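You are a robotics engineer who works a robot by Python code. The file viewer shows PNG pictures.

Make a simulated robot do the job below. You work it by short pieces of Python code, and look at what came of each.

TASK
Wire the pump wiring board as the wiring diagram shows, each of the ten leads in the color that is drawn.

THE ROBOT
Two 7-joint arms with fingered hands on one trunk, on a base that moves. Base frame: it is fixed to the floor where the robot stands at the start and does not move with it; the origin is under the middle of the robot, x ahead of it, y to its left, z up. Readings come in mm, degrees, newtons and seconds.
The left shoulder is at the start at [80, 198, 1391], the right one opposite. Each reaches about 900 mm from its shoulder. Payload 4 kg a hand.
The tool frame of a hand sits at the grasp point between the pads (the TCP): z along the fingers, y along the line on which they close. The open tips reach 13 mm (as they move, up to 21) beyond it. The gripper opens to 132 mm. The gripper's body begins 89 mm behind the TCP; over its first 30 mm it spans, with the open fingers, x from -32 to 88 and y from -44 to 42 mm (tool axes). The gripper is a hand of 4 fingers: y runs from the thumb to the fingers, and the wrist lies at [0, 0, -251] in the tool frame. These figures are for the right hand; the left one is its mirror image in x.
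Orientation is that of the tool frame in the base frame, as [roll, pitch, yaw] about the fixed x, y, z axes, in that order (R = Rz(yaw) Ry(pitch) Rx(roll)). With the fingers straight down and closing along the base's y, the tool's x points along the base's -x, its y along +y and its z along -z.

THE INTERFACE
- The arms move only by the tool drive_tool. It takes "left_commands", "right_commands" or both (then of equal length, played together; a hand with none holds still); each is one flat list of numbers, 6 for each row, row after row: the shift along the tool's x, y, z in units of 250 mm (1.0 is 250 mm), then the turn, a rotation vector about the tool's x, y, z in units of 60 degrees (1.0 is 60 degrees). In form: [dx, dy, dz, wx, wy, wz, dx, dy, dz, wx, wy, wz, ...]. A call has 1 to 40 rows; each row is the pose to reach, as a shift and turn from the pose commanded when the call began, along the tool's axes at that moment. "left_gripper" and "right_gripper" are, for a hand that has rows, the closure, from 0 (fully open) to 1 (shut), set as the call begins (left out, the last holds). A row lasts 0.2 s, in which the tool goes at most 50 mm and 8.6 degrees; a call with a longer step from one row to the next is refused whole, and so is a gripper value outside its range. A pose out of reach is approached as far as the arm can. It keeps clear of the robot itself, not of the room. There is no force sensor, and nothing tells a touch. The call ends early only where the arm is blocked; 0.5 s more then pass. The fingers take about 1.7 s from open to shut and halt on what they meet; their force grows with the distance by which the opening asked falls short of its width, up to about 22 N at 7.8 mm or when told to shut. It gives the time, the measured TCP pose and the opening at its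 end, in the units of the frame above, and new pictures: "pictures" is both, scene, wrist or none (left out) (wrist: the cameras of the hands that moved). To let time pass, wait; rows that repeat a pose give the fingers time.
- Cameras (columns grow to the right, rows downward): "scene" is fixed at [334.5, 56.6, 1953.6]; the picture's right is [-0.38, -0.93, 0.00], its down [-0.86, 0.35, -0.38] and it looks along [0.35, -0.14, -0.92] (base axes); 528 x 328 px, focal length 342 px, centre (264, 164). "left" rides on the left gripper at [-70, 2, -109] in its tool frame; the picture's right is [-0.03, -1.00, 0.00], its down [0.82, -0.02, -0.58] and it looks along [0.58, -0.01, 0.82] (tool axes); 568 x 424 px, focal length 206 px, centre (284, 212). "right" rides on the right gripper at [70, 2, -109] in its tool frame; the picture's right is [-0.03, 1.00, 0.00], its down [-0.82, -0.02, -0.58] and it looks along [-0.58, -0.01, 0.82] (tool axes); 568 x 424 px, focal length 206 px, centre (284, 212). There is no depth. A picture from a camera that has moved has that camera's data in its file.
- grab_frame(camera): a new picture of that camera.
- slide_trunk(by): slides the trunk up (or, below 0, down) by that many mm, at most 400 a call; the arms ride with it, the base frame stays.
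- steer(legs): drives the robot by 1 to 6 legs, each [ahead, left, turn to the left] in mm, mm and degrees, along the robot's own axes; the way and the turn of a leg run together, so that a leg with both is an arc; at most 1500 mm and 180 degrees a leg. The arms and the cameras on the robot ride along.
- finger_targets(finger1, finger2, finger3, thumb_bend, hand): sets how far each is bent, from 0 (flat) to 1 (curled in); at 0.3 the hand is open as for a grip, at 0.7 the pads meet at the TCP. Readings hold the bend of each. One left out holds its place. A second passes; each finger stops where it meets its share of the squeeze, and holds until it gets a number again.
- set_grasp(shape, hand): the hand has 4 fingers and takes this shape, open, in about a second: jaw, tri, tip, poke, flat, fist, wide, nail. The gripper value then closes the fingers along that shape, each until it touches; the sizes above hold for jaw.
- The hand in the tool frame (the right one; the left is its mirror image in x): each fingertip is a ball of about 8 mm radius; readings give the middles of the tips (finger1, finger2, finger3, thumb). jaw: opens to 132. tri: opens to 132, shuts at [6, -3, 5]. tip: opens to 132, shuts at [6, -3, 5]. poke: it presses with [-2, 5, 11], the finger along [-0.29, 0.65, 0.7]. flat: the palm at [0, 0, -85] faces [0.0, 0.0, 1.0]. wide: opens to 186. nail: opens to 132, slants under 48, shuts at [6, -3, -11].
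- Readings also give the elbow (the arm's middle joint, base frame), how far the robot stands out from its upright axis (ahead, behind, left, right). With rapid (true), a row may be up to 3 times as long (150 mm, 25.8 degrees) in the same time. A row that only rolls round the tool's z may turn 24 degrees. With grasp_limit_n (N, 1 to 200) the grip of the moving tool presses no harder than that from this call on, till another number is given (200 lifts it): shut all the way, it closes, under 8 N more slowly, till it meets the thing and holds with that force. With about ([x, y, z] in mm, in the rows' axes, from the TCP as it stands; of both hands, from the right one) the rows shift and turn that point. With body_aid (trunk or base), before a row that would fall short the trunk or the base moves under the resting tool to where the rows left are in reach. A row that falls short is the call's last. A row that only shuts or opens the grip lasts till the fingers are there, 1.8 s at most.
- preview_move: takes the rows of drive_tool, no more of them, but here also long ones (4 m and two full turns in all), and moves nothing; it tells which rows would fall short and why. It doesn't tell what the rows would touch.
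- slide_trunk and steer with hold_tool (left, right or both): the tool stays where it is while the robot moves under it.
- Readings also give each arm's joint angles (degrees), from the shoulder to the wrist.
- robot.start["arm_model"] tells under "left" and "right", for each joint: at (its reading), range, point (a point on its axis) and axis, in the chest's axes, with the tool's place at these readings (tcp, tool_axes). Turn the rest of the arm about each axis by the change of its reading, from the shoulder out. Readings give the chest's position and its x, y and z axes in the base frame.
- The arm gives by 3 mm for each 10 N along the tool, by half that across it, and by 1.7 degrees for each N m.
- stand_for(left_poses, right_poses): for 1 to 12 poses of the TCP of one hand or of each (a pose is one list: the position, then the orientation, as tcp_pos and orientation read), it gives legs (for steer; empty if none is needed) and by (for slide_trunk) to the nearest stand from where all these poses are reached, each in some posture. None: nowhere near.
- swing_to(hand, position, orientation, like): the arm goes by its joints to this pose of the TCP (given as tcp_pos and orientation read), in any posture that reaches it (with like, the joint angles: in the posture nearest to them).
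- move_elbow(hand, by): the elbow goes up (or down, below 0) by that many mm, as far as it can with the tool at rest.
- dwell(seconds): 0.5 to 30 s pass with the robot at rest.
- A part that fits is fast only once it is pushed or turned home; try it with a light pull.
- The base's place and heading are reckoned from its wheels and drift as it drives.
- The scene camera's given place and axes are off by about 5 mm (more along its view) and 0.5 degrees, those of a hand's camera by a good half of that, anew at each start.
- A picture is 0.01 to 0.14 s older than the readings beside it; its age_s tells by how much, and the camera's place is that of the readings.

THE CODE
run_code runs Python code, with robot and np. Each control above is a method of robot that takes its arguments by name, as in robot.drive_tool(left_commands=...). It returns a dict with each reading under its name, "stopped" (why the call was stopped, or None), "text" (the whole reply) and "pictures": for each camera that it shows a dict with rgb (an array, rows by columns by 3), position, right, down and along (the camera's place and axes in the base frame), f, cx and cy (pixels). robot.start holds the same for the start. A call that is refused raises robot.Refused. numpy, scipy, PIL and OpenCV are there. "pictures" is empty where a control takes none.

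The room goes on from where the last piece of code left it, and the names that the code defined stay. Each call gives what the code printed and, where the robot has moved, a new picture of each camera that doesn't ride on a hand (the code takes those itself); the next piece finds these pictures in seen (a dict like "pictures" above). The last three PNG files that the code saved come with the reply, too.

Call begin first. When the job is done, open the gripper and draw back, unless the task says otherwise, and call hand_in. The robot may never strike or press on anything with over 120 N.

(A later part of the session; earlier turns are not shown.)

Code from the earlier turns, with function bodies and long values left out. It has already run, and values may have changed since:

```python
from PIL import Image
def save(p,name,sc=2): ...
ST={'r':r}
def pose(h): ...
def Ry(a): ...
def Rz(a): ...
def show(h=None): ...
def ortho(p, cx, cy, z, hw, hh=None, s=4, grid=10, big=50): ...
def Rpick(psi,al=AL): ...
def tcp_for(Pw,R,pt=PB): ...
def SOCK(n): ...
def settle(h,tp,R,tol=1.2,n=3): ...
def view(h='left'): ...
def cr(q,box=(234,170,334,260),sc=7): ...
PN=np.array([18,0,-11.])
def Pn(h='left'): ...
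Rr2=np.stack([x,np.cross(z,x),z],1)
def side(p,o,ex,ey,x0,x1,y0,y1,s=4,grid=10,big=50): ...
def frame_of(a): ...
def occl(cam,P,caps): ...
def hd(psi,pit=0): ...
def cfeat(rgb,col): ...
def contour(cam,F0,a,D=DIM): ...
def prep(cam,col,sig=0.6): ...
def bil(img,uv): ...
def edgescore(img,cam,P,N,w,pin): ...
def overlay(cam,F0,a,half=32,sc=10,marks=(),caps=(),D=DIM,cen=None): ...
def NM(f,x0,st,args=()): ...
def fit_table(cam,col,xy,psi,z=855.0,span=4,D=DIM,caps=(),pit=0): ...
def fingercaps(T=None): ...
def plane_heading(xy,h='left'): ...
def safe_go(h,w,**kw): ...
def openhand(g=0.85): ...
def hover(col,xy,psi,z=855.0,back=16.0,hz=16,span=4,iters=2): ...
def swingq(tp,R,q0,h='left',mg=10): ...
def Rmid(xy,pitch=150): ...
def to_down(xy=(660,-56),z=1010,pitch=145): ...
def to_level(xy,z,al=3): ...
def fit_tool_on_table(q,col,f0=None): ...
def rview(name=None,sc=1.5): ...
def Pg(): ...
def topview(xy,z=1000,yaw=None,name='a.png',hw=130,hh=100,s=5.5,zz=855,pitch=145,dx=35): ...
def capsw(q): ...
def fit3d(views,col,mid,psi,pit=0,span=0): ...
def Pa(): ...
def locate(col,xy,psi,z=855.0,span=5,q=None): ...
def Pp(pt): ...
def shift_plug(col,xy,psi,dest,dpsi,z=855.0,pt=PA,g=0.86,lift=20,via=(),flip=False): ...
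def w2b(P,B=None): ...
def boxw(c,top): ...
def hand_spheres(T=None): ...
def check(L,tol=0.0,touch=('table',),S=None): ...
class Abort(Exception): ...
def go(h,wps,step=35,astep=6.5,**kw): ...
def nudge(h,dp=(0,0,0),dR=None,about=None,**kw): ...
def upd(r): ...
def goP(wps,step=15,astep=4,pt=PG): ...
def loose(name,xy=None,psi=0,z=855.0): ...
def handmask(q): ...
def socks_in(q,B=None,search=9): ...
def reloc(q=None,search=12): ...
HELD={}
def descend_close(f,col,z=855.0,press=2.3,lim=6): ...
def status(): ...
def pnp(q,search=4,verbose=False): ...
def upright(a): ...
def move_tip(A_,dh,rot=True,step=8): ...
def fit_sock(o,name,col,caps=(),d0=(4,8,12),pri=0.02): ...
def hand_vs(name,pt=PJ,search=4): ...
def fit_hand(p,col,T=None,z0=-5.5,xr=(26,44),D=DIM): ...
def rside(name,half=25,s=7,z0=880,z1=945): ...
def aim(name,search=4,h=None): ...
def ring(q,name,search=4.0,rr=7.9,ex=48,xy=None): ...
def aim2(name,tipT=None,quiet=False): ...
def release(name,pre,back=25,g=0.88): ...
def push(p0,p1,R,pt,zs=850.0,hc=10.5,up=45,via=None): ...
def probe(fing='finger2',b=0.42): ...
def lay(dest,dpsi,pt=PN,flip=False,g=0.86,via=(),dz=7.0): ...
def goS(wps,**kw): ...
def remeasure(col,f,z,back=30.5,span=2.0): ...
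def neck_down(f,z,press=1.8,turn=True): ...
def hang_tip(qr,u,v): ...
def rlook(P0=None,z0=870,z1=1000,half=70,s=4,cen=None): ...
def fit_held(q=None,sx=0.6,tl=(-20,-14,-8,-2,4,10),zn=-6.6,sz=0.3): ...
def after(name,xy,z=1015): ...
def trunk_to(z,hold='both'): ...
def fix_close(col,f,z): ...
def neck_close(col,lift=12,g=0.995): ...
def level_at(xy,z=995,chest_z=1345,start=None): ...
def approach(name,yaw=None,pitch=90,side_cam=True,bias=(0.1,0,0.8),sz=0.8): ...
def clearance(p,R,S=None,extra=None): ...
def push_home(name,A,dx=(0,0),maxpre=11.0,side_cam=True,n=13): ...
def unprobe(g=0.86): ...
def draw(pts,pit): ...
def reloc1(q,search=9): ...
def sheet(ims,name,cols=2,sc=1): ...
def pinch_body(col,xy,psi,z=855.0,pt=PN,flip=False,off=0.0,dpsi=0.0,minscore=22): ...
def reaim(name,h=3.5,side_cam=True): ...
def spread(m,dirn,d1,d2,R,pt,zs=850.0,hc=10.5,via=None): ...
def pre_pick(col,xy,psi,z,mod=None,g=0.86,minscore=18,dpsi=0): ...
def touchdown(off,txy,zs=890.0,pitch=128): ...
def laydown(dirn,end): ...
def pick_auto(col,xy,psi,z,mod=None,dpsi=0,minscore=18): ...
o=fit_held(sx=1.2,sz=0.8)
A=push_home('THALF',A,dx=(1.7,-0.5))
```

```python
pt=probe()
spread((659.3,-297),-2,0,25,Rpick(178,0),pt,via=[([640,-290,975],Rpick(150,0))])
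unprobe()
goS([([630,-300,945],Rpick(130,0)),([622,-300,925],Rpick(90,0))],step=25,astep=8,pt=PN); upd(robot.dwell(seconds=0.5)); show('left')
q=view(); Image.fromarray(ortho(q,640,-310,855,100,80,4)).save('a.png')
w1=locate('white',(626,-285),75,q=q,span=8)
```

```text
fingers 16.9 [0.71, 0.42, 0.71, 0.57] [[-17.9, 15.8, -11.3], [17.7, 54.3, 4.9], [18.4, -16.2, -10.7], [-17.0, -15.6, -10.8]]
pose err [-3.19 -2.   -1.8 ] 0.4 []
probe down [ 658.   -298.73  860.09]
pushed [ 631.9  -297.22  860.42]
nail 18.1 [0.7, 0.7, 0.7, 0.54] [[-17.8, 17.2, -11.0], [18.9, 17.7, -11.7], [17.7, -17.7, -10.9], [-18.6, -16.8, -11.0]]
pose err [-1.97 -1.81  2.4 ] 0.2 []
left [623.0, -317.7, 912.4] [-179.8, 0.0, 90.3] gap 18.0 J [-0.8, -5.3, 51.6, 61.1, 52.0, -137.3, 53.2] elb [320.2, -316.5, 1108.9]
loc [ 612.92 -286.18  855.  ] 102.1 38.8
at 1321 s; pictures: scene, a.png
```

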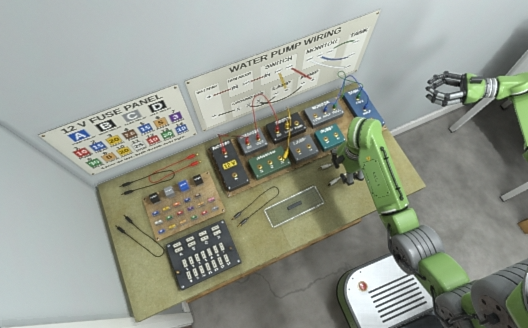

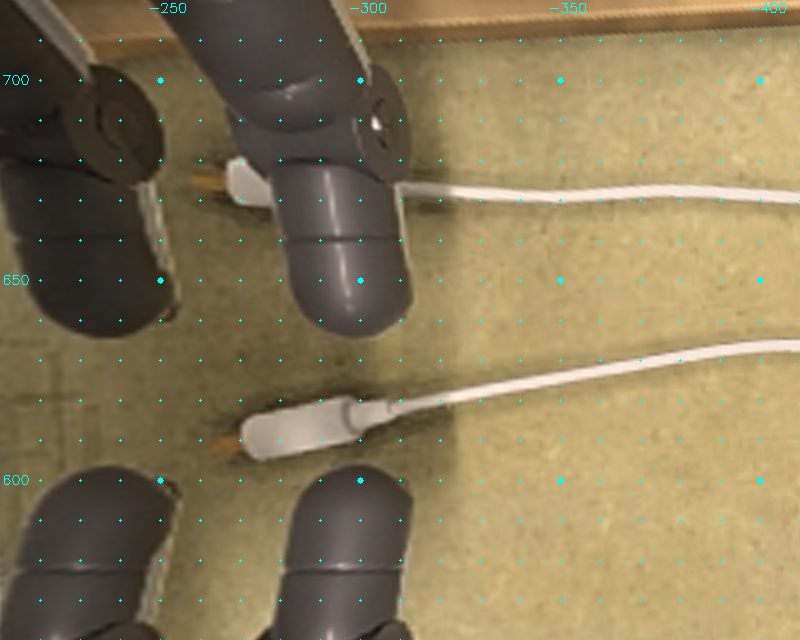

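```python
pick_auto('white',w1['mid'][:2],w1['psi'],855.2)
goS([([650,-305,960],Rpick(140,-10)),([665,-310,1040],Rmid((665,-310),140)),([675,-300,1130],Rmid((675,-300),132)),([680,-270,1205],Rmid((680,-270),128))],step=12,astep=4,pt=PN); show('left')
print(safe_go('right',[(np.array([720,-640,1040.]),Rz(8)@Rr2)],step=30))
upd(robot.dwell(seconds=1.5)); q=view(); qr,imr=rview()
P0=Pn(); ex=pose('left')[1][:,2].copy(); ex[2]=0; ex/=np.linalg.norm(ex)
sheet([side(qr,[P0[0],P0[1],0],ex,[0,0,1],-20,120,880,1060,4),q['rgb']],'a.png'); print(P0,ex)
```

```text
fit [ 613.19 -288.16  855.2 ] 102.1 score 31.8 err [-0.24 -0.45] 0.1
down [ 618.2  -306.65  856.01]
fit [ 612.62 -286.33  855.2 ] 101.9 score 26.0 err [-0.84  3.03] -0.1
left [622.0, -324.3, 845.1] [-179.9, 0.3, 102.2] gap 18.7 J [-1.5, -3.3, 42.8, 59.4, 42.7, -122.6, 56.0] elb [313.0, -315.5, 1090.6]
fit [ 612.95 -286.71  855.2 ] 102.3 score 26.5 err [0.3  0.59] 0.3
nail 0.1 [0.75, 0.74, 0.74, 0.85] [[-17.8, 6.2, -10.9], [17.9, 8.9, -11.7], [17.3, -9.4, -10.8], [-18.7, -8.5, -10.9]]
nail 0.0 [0.75, 0.75, 0.75, 0.85] [[-18.1, 5.9, -10.2], [18.1, 7.8, -11.5], [18.2, -7.3, -10.7], [-18.7, -7.1, -9.9]]
held: front,y,tilt,yaw,z [50.09  0.23  0.4   0.73 -6.63] tip [62.09  0.79 -6.33] 29.1
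left [699.4, -267.3, 1213.1] [180.0, 51.9, -175.5] gap 0.0 J [4.8, -19.8, 78.5, 85.6, 37.2, -112.9, 126.8] elb [292.0, -302.9, 1143.7]
True
[ 680.   -268.67 1206.02] [1.   0.08 0.  ]
at 1347 s; pictures: scene, b.png, a.png
```

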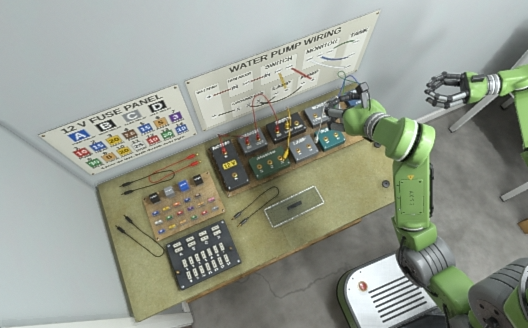

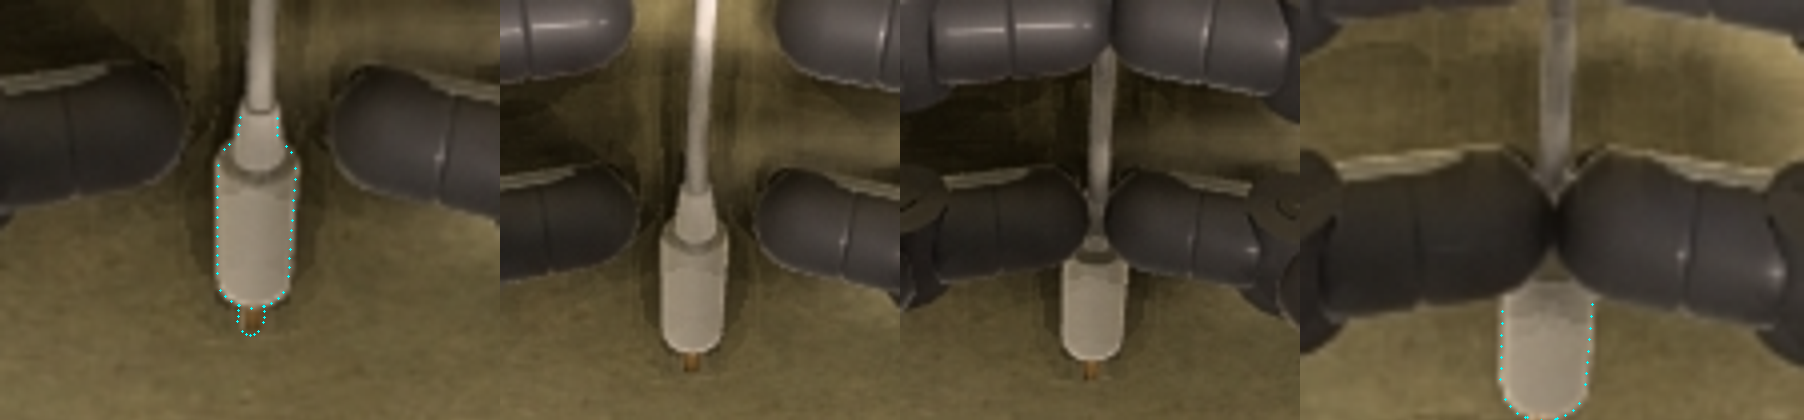

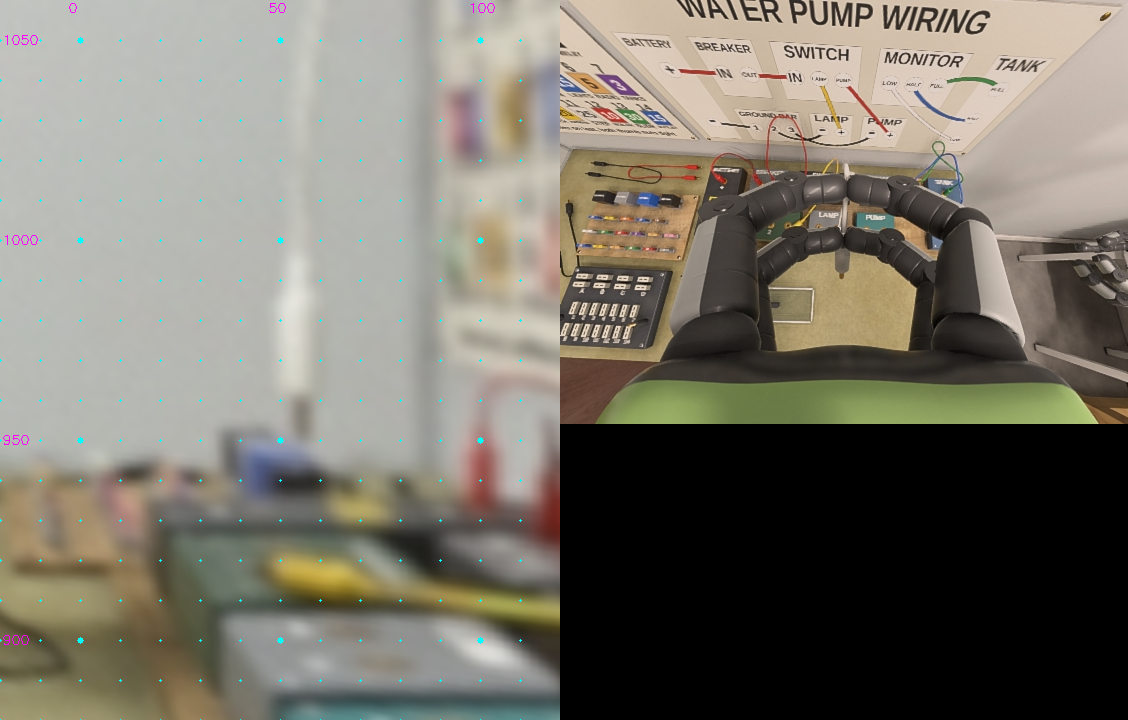

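```python
touchdown(np.r_[ex[:2]*56,-257+3],(733,-226))
```

```text
P [ 677.74 -235.1  1146.  ]
pose err [ 3.17 -1.7  -1.91] 0.1 []
left [696.9, -234.8, 1153.1] [-179.8, 51.9, -170.4] gap 0.0 J [8.3, -24.5, 70.6, 89.9, 30.6, -101.3, 122.2] elb [264.1, -300.0, 1113.7]
at 1353 s; pictures: scene, a.png
```

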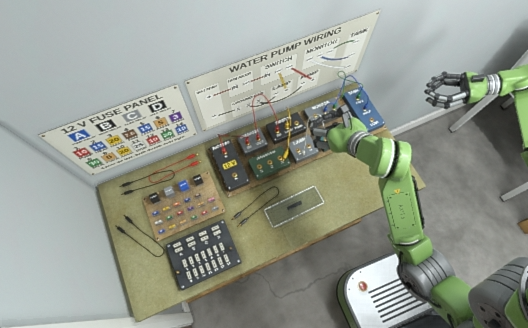

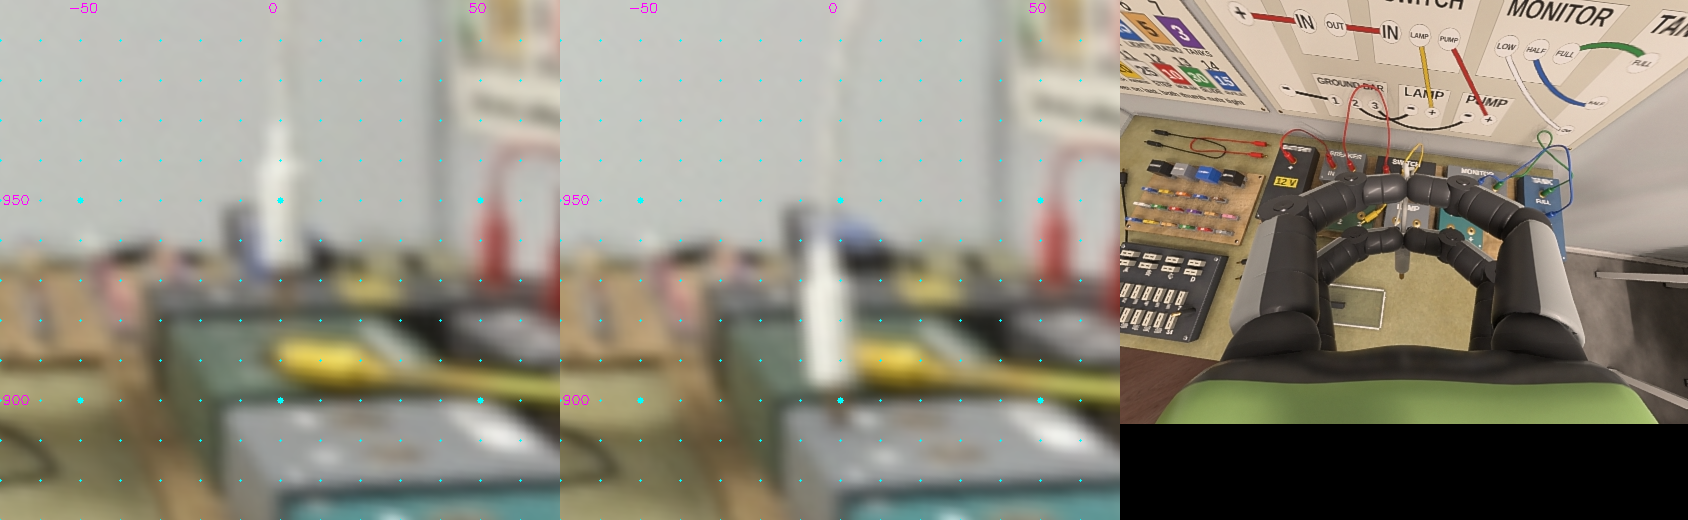

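```python
def laydown(dirn,end,up=0):
    P=Pn(); u=hd(dirn)
    draw([P+u*15+[0,0,up],P+u*32+[0,0,up-4],P+u*50+[0,0,-20],P+u*76+[0,0,-52],P+u*100+[0,0,-95],end],[128,126,123,117,106,93]); show('left')
laydown(-33,[788,-320,1005],up=2)
upd(robot.dwell(seconds=0.5)); im0=rlook(cen=(755,-240,0))
o=fit_held(sx=1.2,sz=0.8)
print(safe_go('right',[(np.array([755,-520,1008.]),Rr2)],step=25)); show('right')
sheet([im0,o['im'],o['q']['rgb']],'b.png',cols=3)
A=approach('MLOW',pitch=92)
```

```text
pose err [ 0.29  3.53 -1.42] 0.4 []
left [798.0, -320.7, 1023.9] [177.2, 86.8, 176.3] gap 0.0 J [-0.8, -12.6, 30.8, 77.4, 3.6, -10.1, 91.4] elb [238.3, -311.0, 1047.4]
held: front,y,tilt,yaw,z [50.02  4.25 -3.8  -9.03 -6.47] tip [61.38 -2.65 -9.35] 24.2
True
right [755.4, -520.9, 1005.7] [-179.3, 75.6, -120.2] gap 11.9 J [3.1, 0.6, 37.4, 57.1, -129.8, 76.1, -8.9] elb [323.3, -711.4, 1078.2]
clear at home [(4.0, 'plug MHALF', [18.0, -28.0, -20.0]), (17.4, 'pump', [26.0, -37.0, -90.0]), (21.5, 'lamp', [26.0, 37.0, -120.0])]
left [863.5, -323.1, 966.7] [-176.8, 88.2, -178.3] gap 0.0 J [-0.8, 4.3, 28.0, 44.5, -6.5, 13.3, 89.8] elb [320.2, -312.5, 1081.0]
held: front,y,tilt,yaw,z [50.33 -0.13 -3.93 -0.47 -6.32] tip [62.22 -0.49 -9.36] 36.0
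AIM MLOW ring [0.9 2. ] 54 | tip err [ 0.2 -1.9] h 14.0 | neck err [-3.2 -2.2] h 58.2
AIM MLOW ring [0.3 0.2] 53 | tip err [0.5 0.5] h 8.9 | neck err [-2.9  0.1] h 53.1
AIM MLOW ring [1.5 0.4] 50 | tip err [-0.2 -1.1] h 3.6 | neck err [-3.7 -1.4] h 47.9
AIM MLOW ring [0.4 1.7] 51 | tip err [-0.  -0.6] h 3.8 | neck err [-3.5 -1. ] h 48.0
at 1368 s; pictures: scene, b.png, a.png
```

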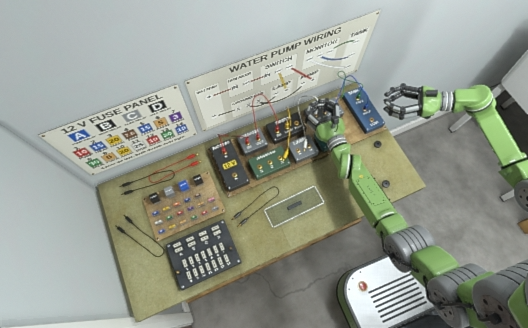

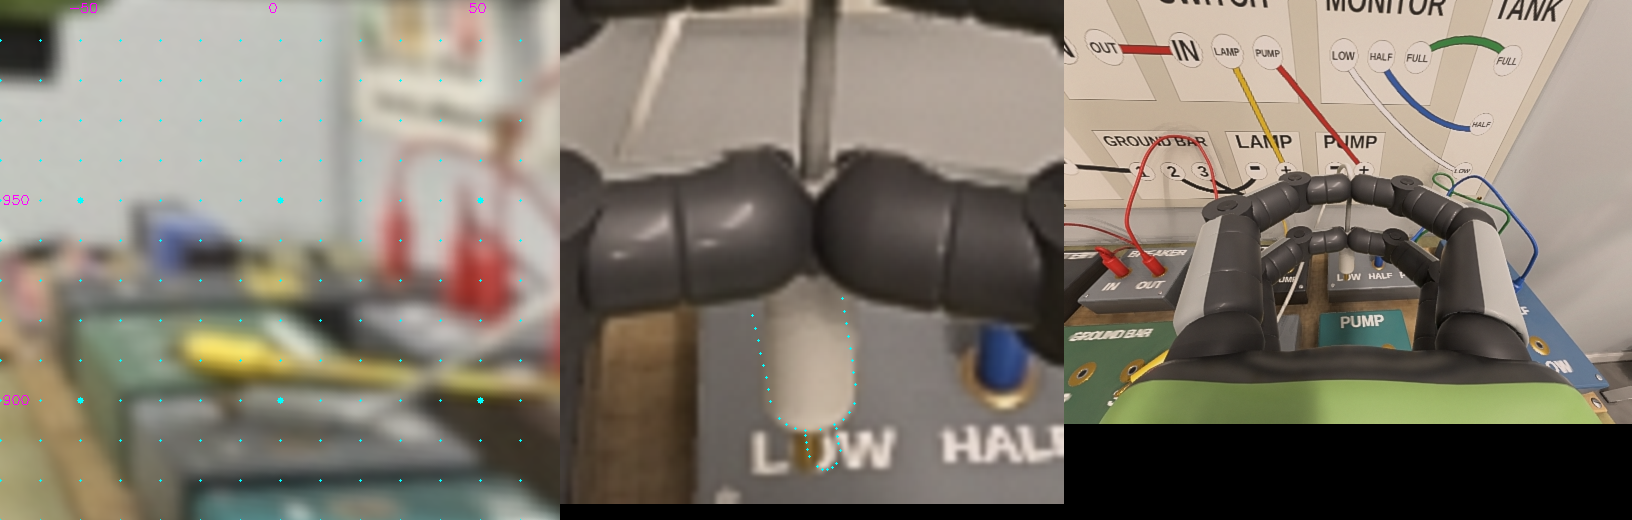

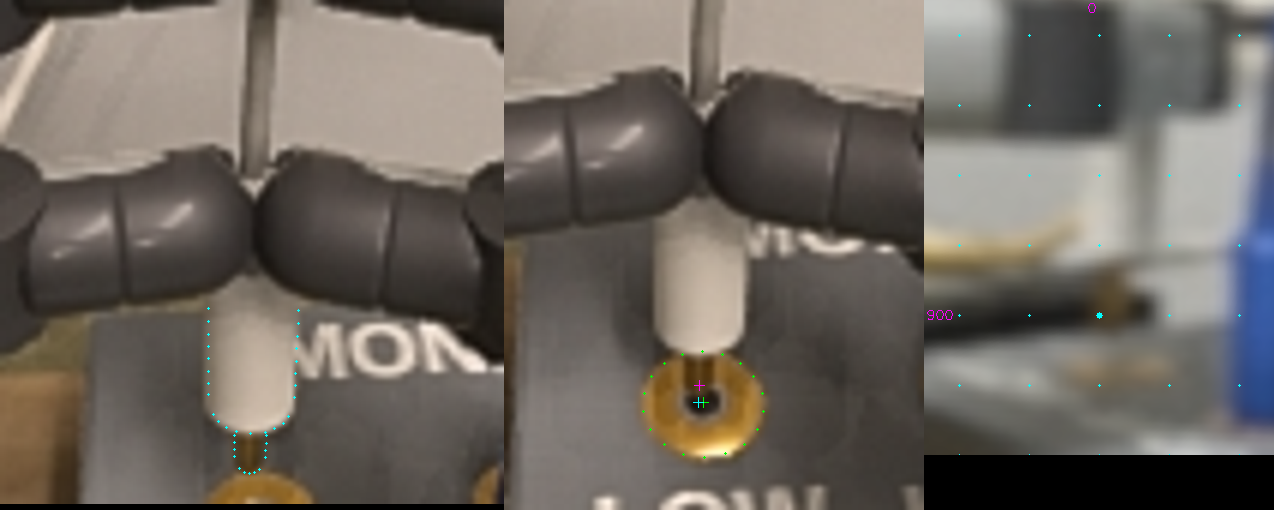

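```python
A=push_home('MLOW',A,dx=(0.9,0))
if A['ok']:
    im,q=after('MLOW',(685,-265)); show('left')
    sheet([im,ortho(q,810,-270,893,120,100,3.5)],'b.png')
```

```text
AIM MLOW ring [0.8 1.9] 48 | tip err [-1.1  0.4] h 3.3 | neck err [-4.5  0.1] h 47.5
k 0 depth 2.2 neck h 42.0 pre -0.2 neck err [-4.2  0.5]
k 1 depth 3.9 neck h 40.3 pre 1.1 neck err [-4.2  0.4]
k 2 depth 5.5 neck h 38.7 pre 2.5 neck err [-2.6  0.1]
k 3 depth 6.1 neck h 38.1 pre 4.9 neck err [-1.2  0.8]
k 4 depth 8.7 neck h 35.5 pre 5.3 neck err [-2.4 -1. ]
k 5 depth 9.8 neck h 34.4 pre 7.2 neck err [-0.6  0.1]
k 6 depth 13.4 neck h 30.8 pre 6.6 neck err [0.1 0.2]
k 7 depth 13.2 neck h 31.0 pre 9.8 neck err [0.5 0.3]
HOME
swing [   5.  -14.   52.   83.   33. -104.  123.] -> [5.3, -16.3, 57.2, 79.8, 32.5, -103.3, 122.4]
left [703.7, -262.8, 1019.9] [-179.8, 34.9, -174.5] gap 16.6 J [5.3, -16.3, 56.9, 79.8, 32.3, -103.0, 122.2] elb [279.9, -300.8, 1104.4]
at 1385 s; pictures: scene, a.png, b.png
```

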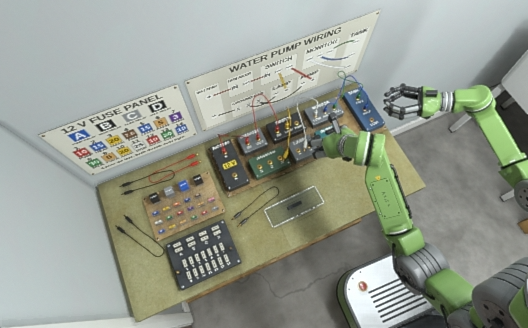

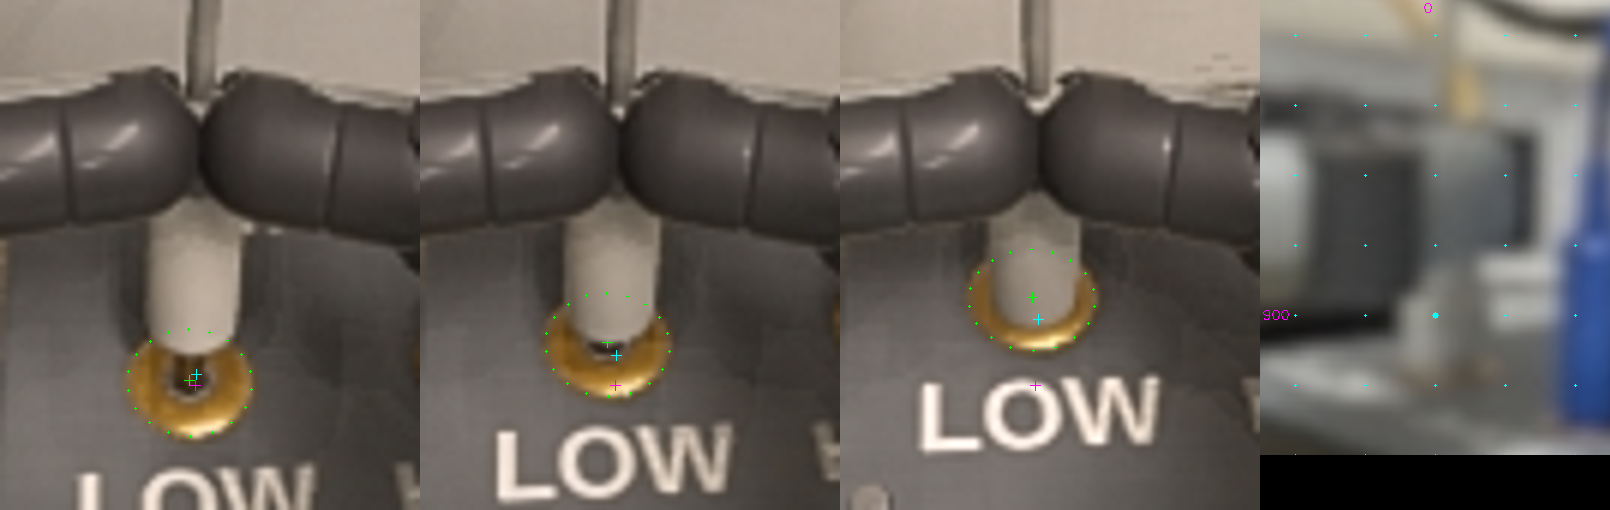

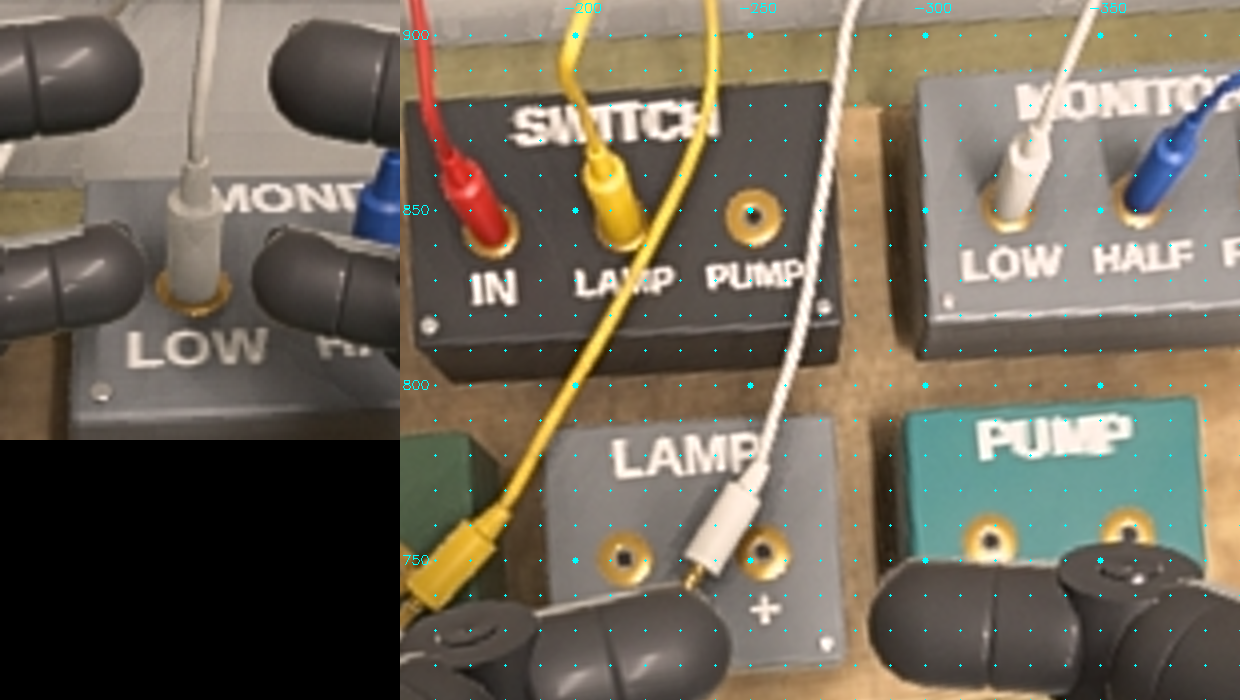

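```python
trunk_to(1300)
pick_auto('white',(759,-243),147,895.3,('lamp','sw'),minscore=15)
print(safe_go('right',[(np.array([715,-690,998.]),Rr2)],step=25)); show('right')
level_at((745,-390),z=985,chest_z=1370)
o=fit_held(sx=1.2,sz=0.8); sheet([o['im'],o['q']['rgb']],'a.png')
```

```text
chest z 1302.4
fit [ 758.74 -242.63  895.3 ] 148.1 score 39.7 err [-2.51  2.59] 1.0
fit [ 758.31 -243.65  895.3 ] 148.5 score 36.9 err [ 0.23 -0.29] 0.8
down [ 774.4  -252.96  898.2 ]
fit [ 759.04 -243.36  895.3 ] 149.4 score 37.9 err [0.32 0.93] 1.7
left [789.6, -262.6, 887.2] [180.0, 0.0, 147.6] gap 16.4 J [4.5, 47.7, 19.5, 26.1, 37.5, -114.0, 90.6] elb [479.5, -286.7, 1161.2]
nail 0.0 [0.76, 0.74, 0.74, 0.82] [[-18.1, 4.0, -10.6], [17.6, 8.1, -10.7], [18.2, -8.8, -11.1], [-19.0, -6.1, -8.7]]
nail 0.0 [0.76, 0.75, 0.75, 0.83] [[-18.5, 3.6, -10.7], [18.5, 6.9, -11.6], [18.2, -8.9, -11.7], [-18.7, -5.1, -9.9]]
held: front,y,tilt,yaw,z [50.71 -0.44 -6.83 -0.04 -6.65] tip [ 62.39  -0.47 -11.97] 44.9
True
right [713.3, -690.3, 998.5] [-179.3, 75.8, -120.3] gap 11.9 J [25.8, 4.4, 30.0, 70.5, -139.4, 107.7, -19.0] elb [310.4, -765.6, 1018.4]
chest z 1368.9
left [756.8, -391.6, 1004.6] [-167.7, 88.1, -176.1] gap 0.0 J [-7.8, -16.2, 25.4, 81.3, 13.6, -2.6, 78.2] elb [202.4, -311.9, 1045.3]
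nail 0.0 [0.76, 0.75, 0.75, 0.83] [[-18.5, 3.6, -10.7], [18.5, 6.9, -11.6], [18.1, -7.0, -11.6], [-18.7, -5.1, -9.9]]
held: front,y,tilt,yaw,z [50.35 -0.52 -8.4  -0.81 -6.56] tip [ 61.87  -1.14 -13.03] 32.3
at 1411 s; pictures: scene, b.png, a.png
```

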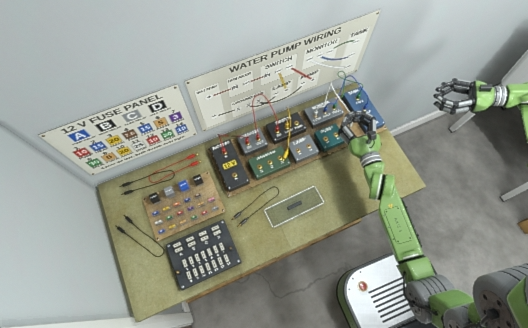

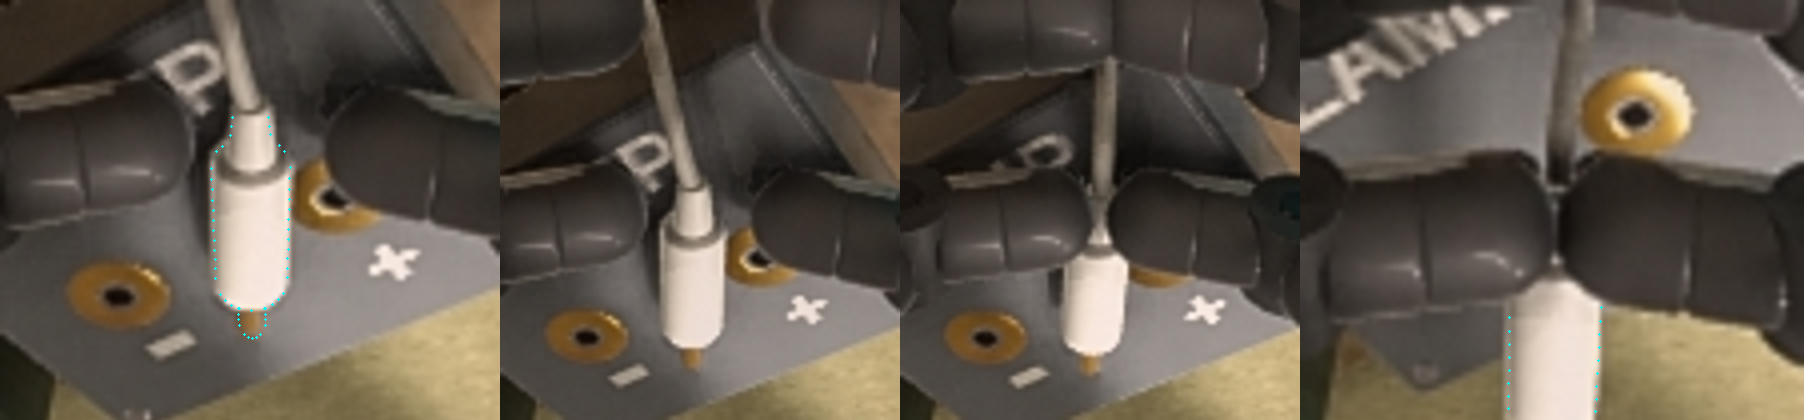

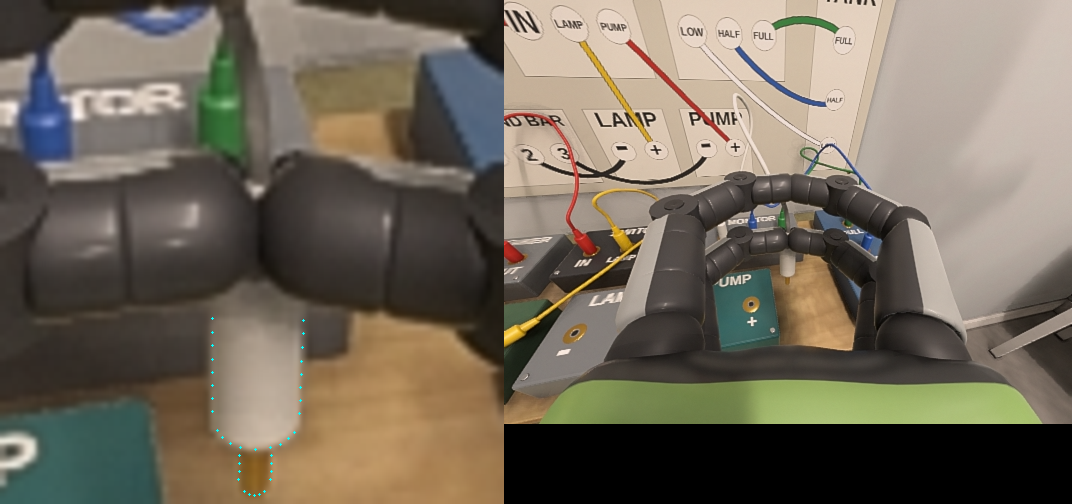

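```python
def approach(name,yaw=None,pitch=90,side_cam=True,bias=(0.0,0,0.2),sz=0.8,h0=45):
    S=SOCK(name); R=Rmid(S[:2],pitch) if yaw is None else Rz(yaw)@Ry(pitch); tip=HELD['fit']['tip']; t0=tip.copy()
    print('clear at home',clearance(tcp_for(S+[0,0,31],R,np.array([18,HELD['fit']['x'][1],-6.8])),R)[:3])
    goP([(S+[0,0,h0],R),(S+[0,0,18],R)],step=10,pt=tip); upd(robot.dwell(seconds=0.5)); show('left')
    o=fit_held(sx=0.7,sz=sz,zn=-6.2); HELD['tip']=o['tip']+bias; HELD['neck']=np.array([18,o['x'][1],-6.5])
    if np.linalg.norm(o['tip']-t0)>3: print('FIT CHANGED',t0)
    A=aim2(name); ims=[o['im']]
    nudge('left',[A['e'][0],A['e'][1],A['e'][2]+8],step=4,hold=2); A=aim2(name)
    nudge('left',[A['e'][0],A['e'][1],A['e'][2]+4],step=4,hold=2); A=aim2(name)
    if np.linalg.norm(A['e'][:2])>0.9: nudge('left',[A['e'][0]*.7,A['e'][1]*.7,0],step=4,hold=2); A=aim2(name)
    ims.append(A['im'])
    if side_cam: ims.append(rside(name)[0])
    sheet(ims+[A['q']['rgb']],'a.png',cols=4); return A
A=approach('TLOW',pitch=91,h0=28)
```

```text
clear at home [(21.6, 'tank', [18.0, -36.0, -33.0]), (27.4, 'nut1', [0.0, 0.0, -245.0]), (38.7, 'plug THALF', [18.0, 7.0, -12.0])]
left [776.2, -506.8, 970.4] [178.1, 88.9, 159.5] gap 0.0 J [-18.3, -4.5, 21.4, 64.8, -4.9, 8.4, 90.6] elb [252.7, -332.2, 1058.2]
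held: front,y,tilt,yaw,z [50.47 -0.32 -8.17 -1.46 -6.61] tip [ 62.01  -1.44 -12.92] 27.5
AIM TLOW ring [-0.3  1.5] 66 | tip err [1.2 0.8] h 17.9 | neck err [-5.9  2. ] h 61.7
AIM TLOW ring [0.8 1.7] 61 | tip err [0.5 1.4] h 7.4 | neck err [-6.6  2.6] h 51.3
AIM TLOW ring [-0.2  0.9] 65 | tip err [-0.5 -0.4] h 3.1 | neck err [-7.7  0.8] h 47.0
at 1416 s; pictures: scene, a.png
```

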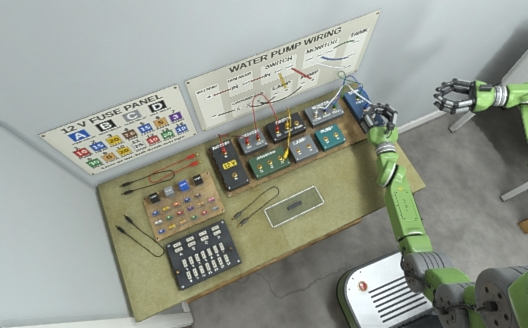

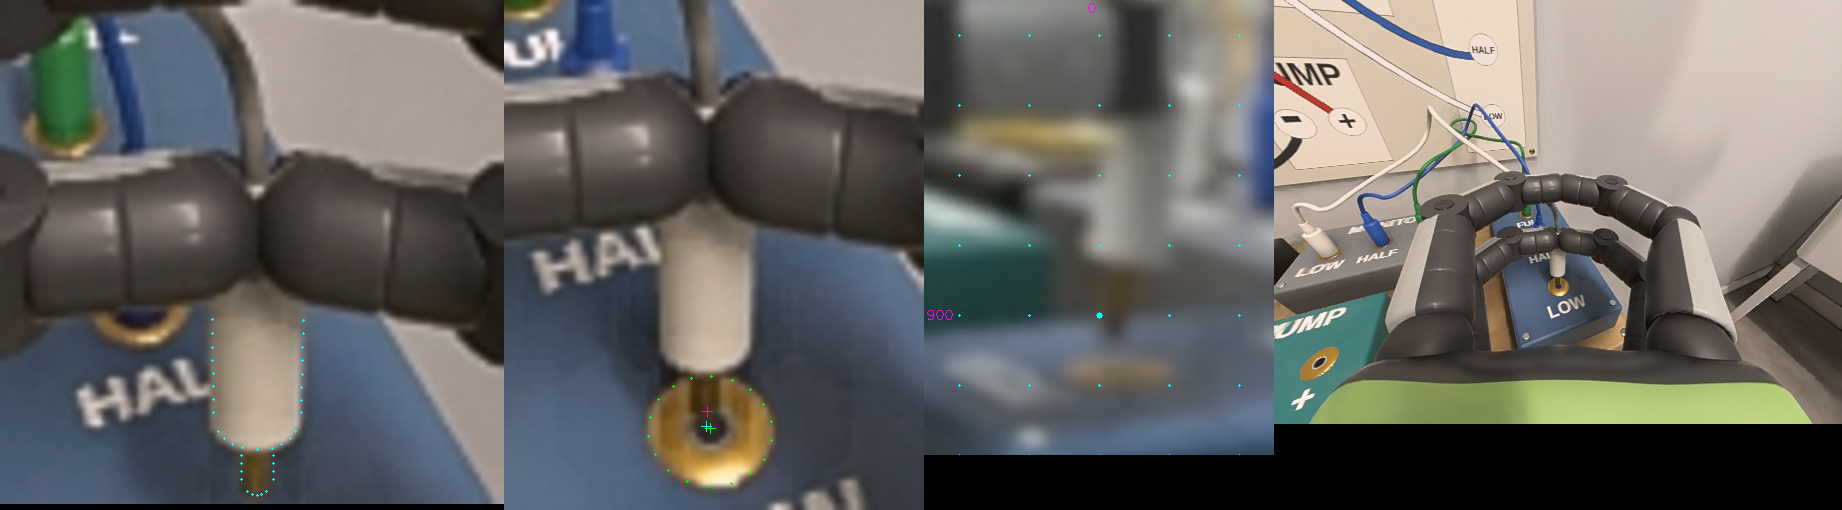

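```python
A=push_home('TLOW',A,dx=(1.0,-0.3))
if A['ok']:
    q=release('TLOW',ST['pre']); im=cr(q,(234,170,334,280),4)
    nudge('left',[-8,3,70],step=15); show('left')
    to_down((700,-420),1040); upd(robot.dwell(seconds=0.5)); q=view(); show('left')
    sheet([im,cr(q,(120,0,450,200),3)],'b.png')
```

```text
AIM TLOW ring [-0.6  1.9] 64 | tip err [-1.3  0.3] h 3.9 | neck err [-8.4  1.6] h 47.7
k 0 depth 3.3 neck h 40.6 pre -1.3 neck err [-9.3  1.1]
k 1 depth 2.3 neck h 41.6 pre 2.7 neck err [-6.5  0.3]
k 2 depth 4.0 neck h 39.8 pre 4.0 neck err [-5.7  1.4]
k 3 depth 4.8 neck h 39.0 pre 6.2 neck err [-3.8  0.6]
k 4 depth 6.7 neck h 37.1 pre 7.3 neck err [-2.9 -0.2]
k 5 depth 9.5 neck h 34.4 pre 7.5 neck err [-2.   0.3]
k 6 depth 13.1 neck h 30.8 pre 6.9 neck err [-0.3 -0. ]
k 7 depth 13.2 neck h 30.6 pre 9.8 neck err [-0.   0.5]
HOME
left [736.6, -493.2, 1010.1] [177.2, 88.9, 158.9] gap 16.1 J [-18.4, -17.7, 30.7, 75.8, -5.4, 0.1, 95.3] elb [207.7, -318.8, 1058.3]
swing [ -12.   -8.   53.   78.   34. -107.  124.] -> [-12.2, -10.1, 56.4, 76.1, 33.2, -105.5, 123.6]
left [717.2, -424.3, 1046.3] [-180.0, 35.1, 168.2] gap 16.2 J [-12.1, -9.9, 56.4, 75.9, 33.2, -105.4, 123.5] elb [304.6, -334.4, 1120.0]
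at 1433 s; pictures: scene, a.png, b.png
```

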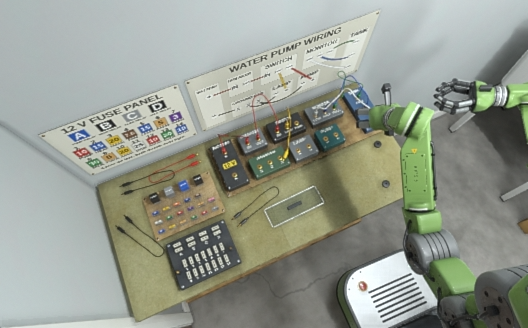

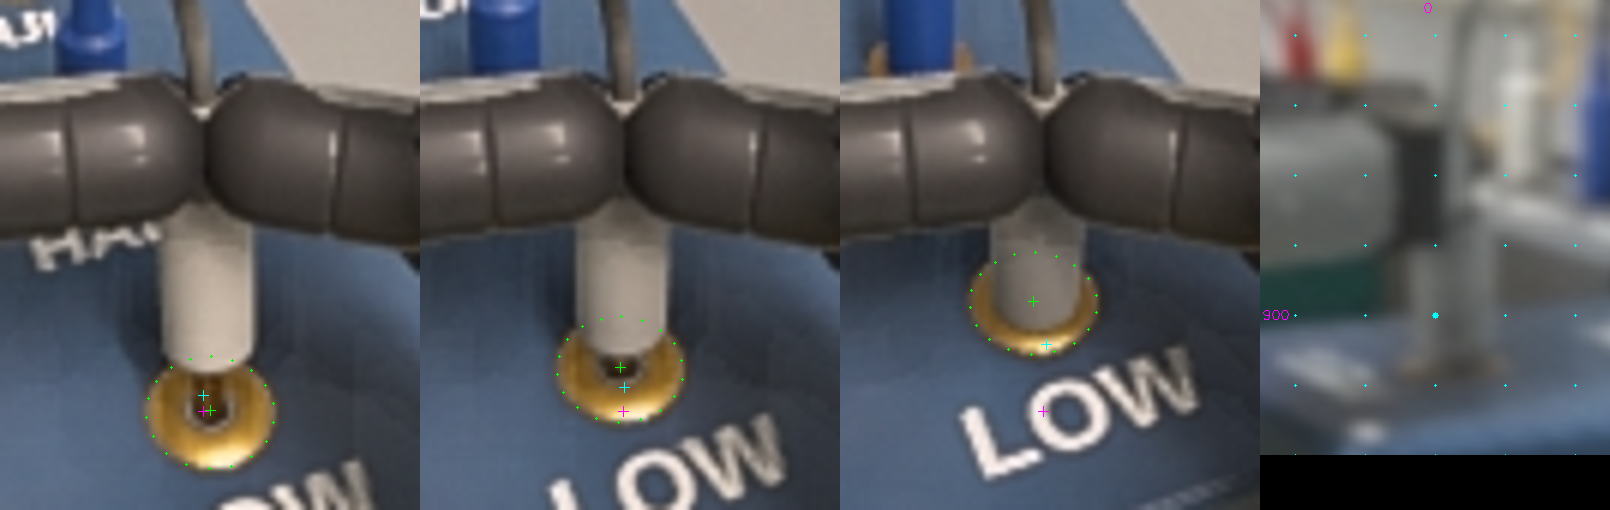

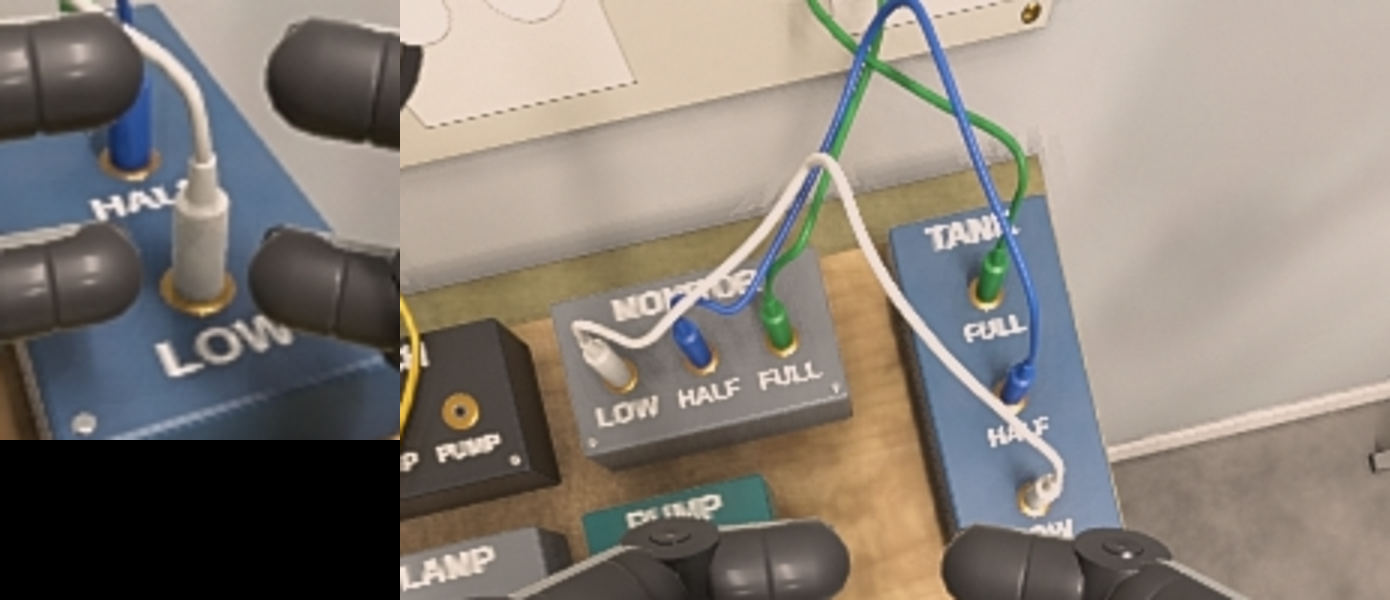

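```python
print(safe_go('right',[(np.array([620,-720,1120.]),Rz(-10)@Rr2)],step=30)); show('right')
goP([([665,-330,1070],Rmid((665,-330),145))],step=25,pt=PN)
r=upd(robot.steer(legs=[[42,470,0.0]])); print(r['robot x, y, heading'],r['chest position']); show()
goP([([745,90,1040],Rmid((745,90),145))],step=25,pt=PN); upd(robot.dwell(seconds=0.5))
q=view(); print({k:(v-SOCK(k))[:2].round(1) for k,v in socks_in(q,search=14).items()}); save(q,'b.png',1.6)
Image.fromarray(ortho(q,850,200,853,190,85,4)).save('a.png')
```

```text
pose err [-2.9 -0.1  3.3] 0.5 []
True
right [617.1, -720.1, 1123.3] [179.6, 75.1, -131.5] gap 11.9 J [36.1, -17.5, 40.5, 95.8, -142.8, 113.4, -8.2] elb [228.0, -736.5, 1072.3]
[146.8, -40.2, 0.0] [147.1, -42.0, 1375.5]
left [724.7, 136.6, 1069.2] [179.8, 34.9, 177.7] gap 16.2 J [-2.5, -18.0, 61.8, 83.8, 37.1, -113.2, 127.2] elb [315.1, 154.0, 1120.8]
right [656.9, -252.2, 1122.5] [179.4, 75.2, -131.5] gap 11.9 J [36.1, -17.7, 40.8, 95.3, -142.7, 113.4, -8.6] elb [265.3, -268.5, 1073.4]
{'G3': array([-1.7, -5.5]), 'L-': array([-2.1, -4.9])}
at 1441 s; pictures: scene, b.png, a.png
```

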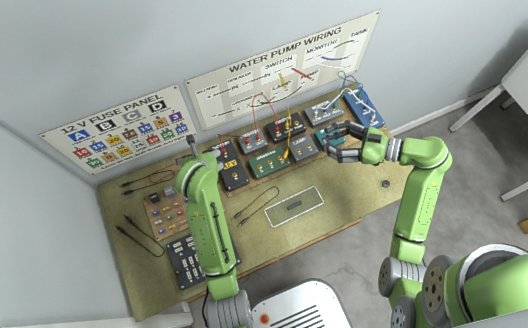

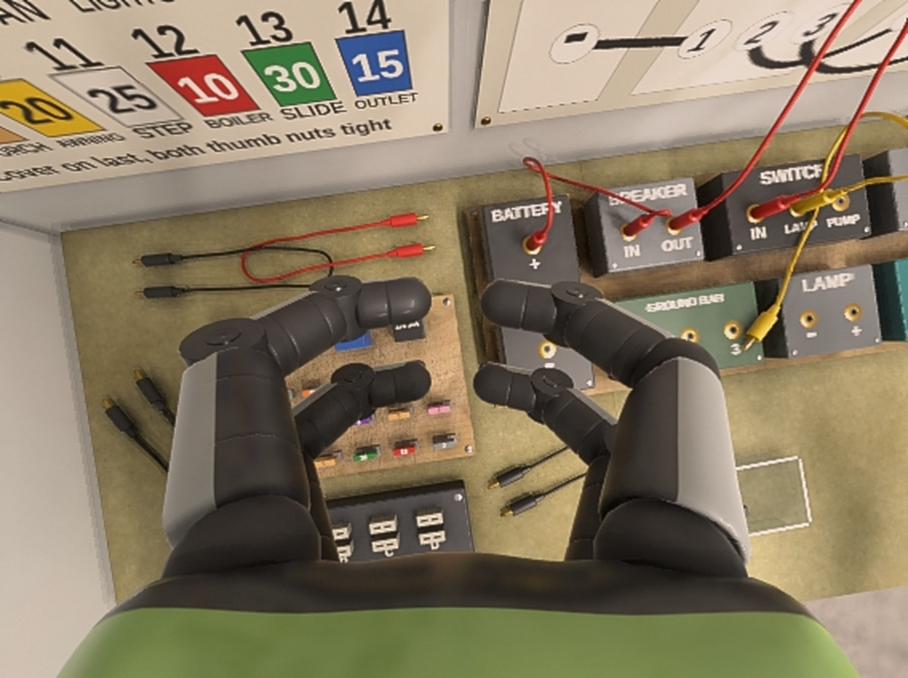

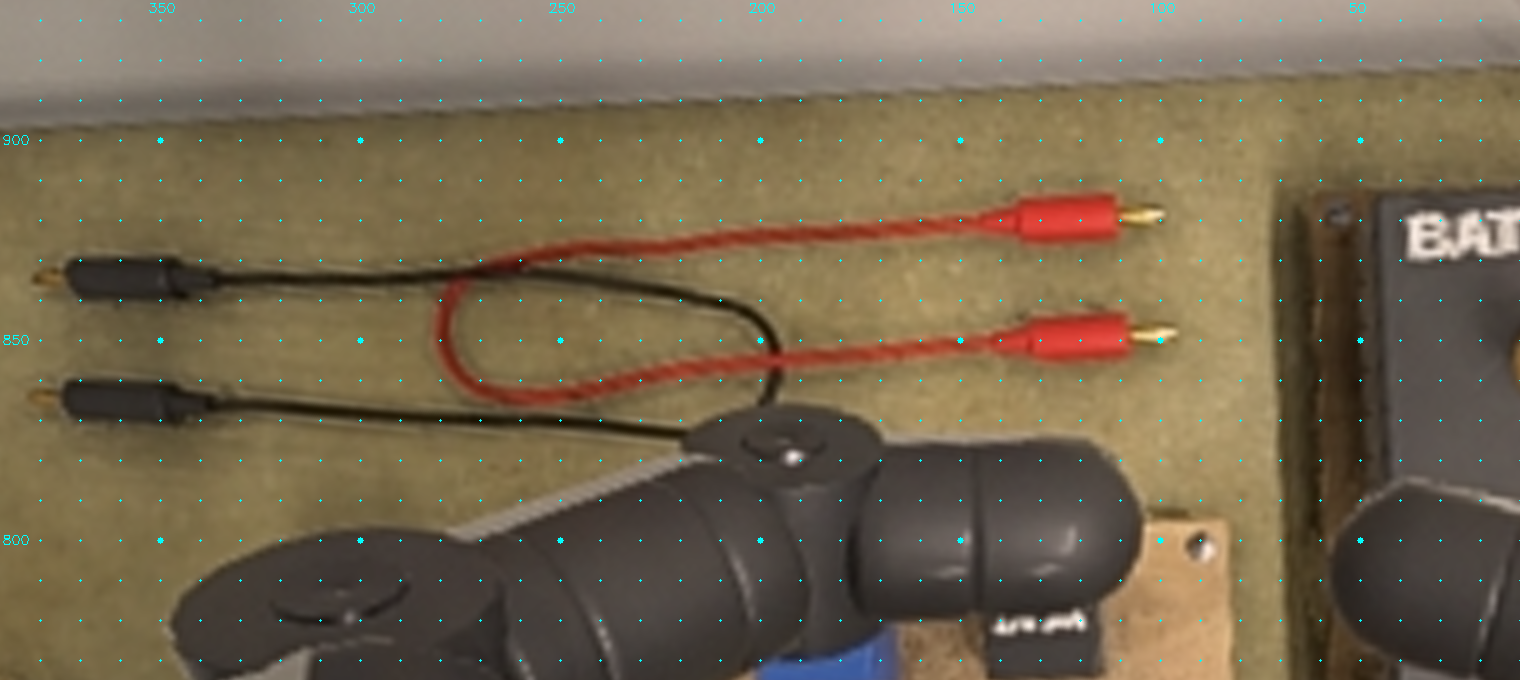

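```python
reloc1(q,search=14)
goS([([770,200,1010],Rpick(150,-15)),([790,260,985],Rpick(80,0)),([820,280,960],Rpick(2,0))],step=20,astep=7,pt=PN); show('left')
trunk_to(1270); show()
openhand(0.86)
R=Rpick(2,0); print(clearance(tcp_for([852,280,857],R,PN),R)[:5])
goP([([852,280,930],R),([852,280,890],R)],step=12,pt=PN); settle('left',tcp_for([852,280,890],R,PN),R); show('left')
q=view(); Image.fromarray(ortho(q,850,275,852,70,70,6)).save('a.png'); save(q,'b.png',1.6)
```

```text
shift ['G3', 'L-'] [-1.91 -5.21] [833.78  15.24   2.77]
pose err [-0.97 -3.07 -1.2 ] 0.3 []
left [800.4, 280.2, 948.0] [179.8, 0.1, 2.2] gap 16.2 J [12.0, 44.5, 12.7, 41.3, 42.4, -122.0, -57.8] elb [499.0, 217.1, 1194.5]
chest z 1276.0
left [801.9, 280.3, 950.6] [180.0, 0.2, 2.3] gap 16.2 J [12.0, 46.4, 18.8, 46.5, 58.8, -145.9, -41.2] elb [509.0, 217.9, 1122.7]
right [656.3, -249.0, 1121.9] [179.8, 75.1, -131.1] gap 11.9 J [36.2, -11.0, 46.0, 100.7, -144.7, 120.0, 4.5] elb [302.4, -293.4, 993.5]
[(-1.9, 'table', [-18.0, 17.0, -10.0]), (14.0, 'tray', [-18.0, 27.0, -15.0]), (17.7, 'relays', [-18.0, 54.0, -47.0]), (21.0, 'wall', [0.0, 0.0, -245.0]), (60.3, 'fuses', [-75.0, 0.0, -108.0])]
left [833.8, 279.0, 878.7] [179.8, -0.1, 1.9] gap 17.7 J [11.2, 61.0, -1.6, 35.4, 38.8, -116.1, -60.6] elb [528.6, 221.3, 1139.6]
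at 1455 s; pictures: scene, a.png, b.png
```

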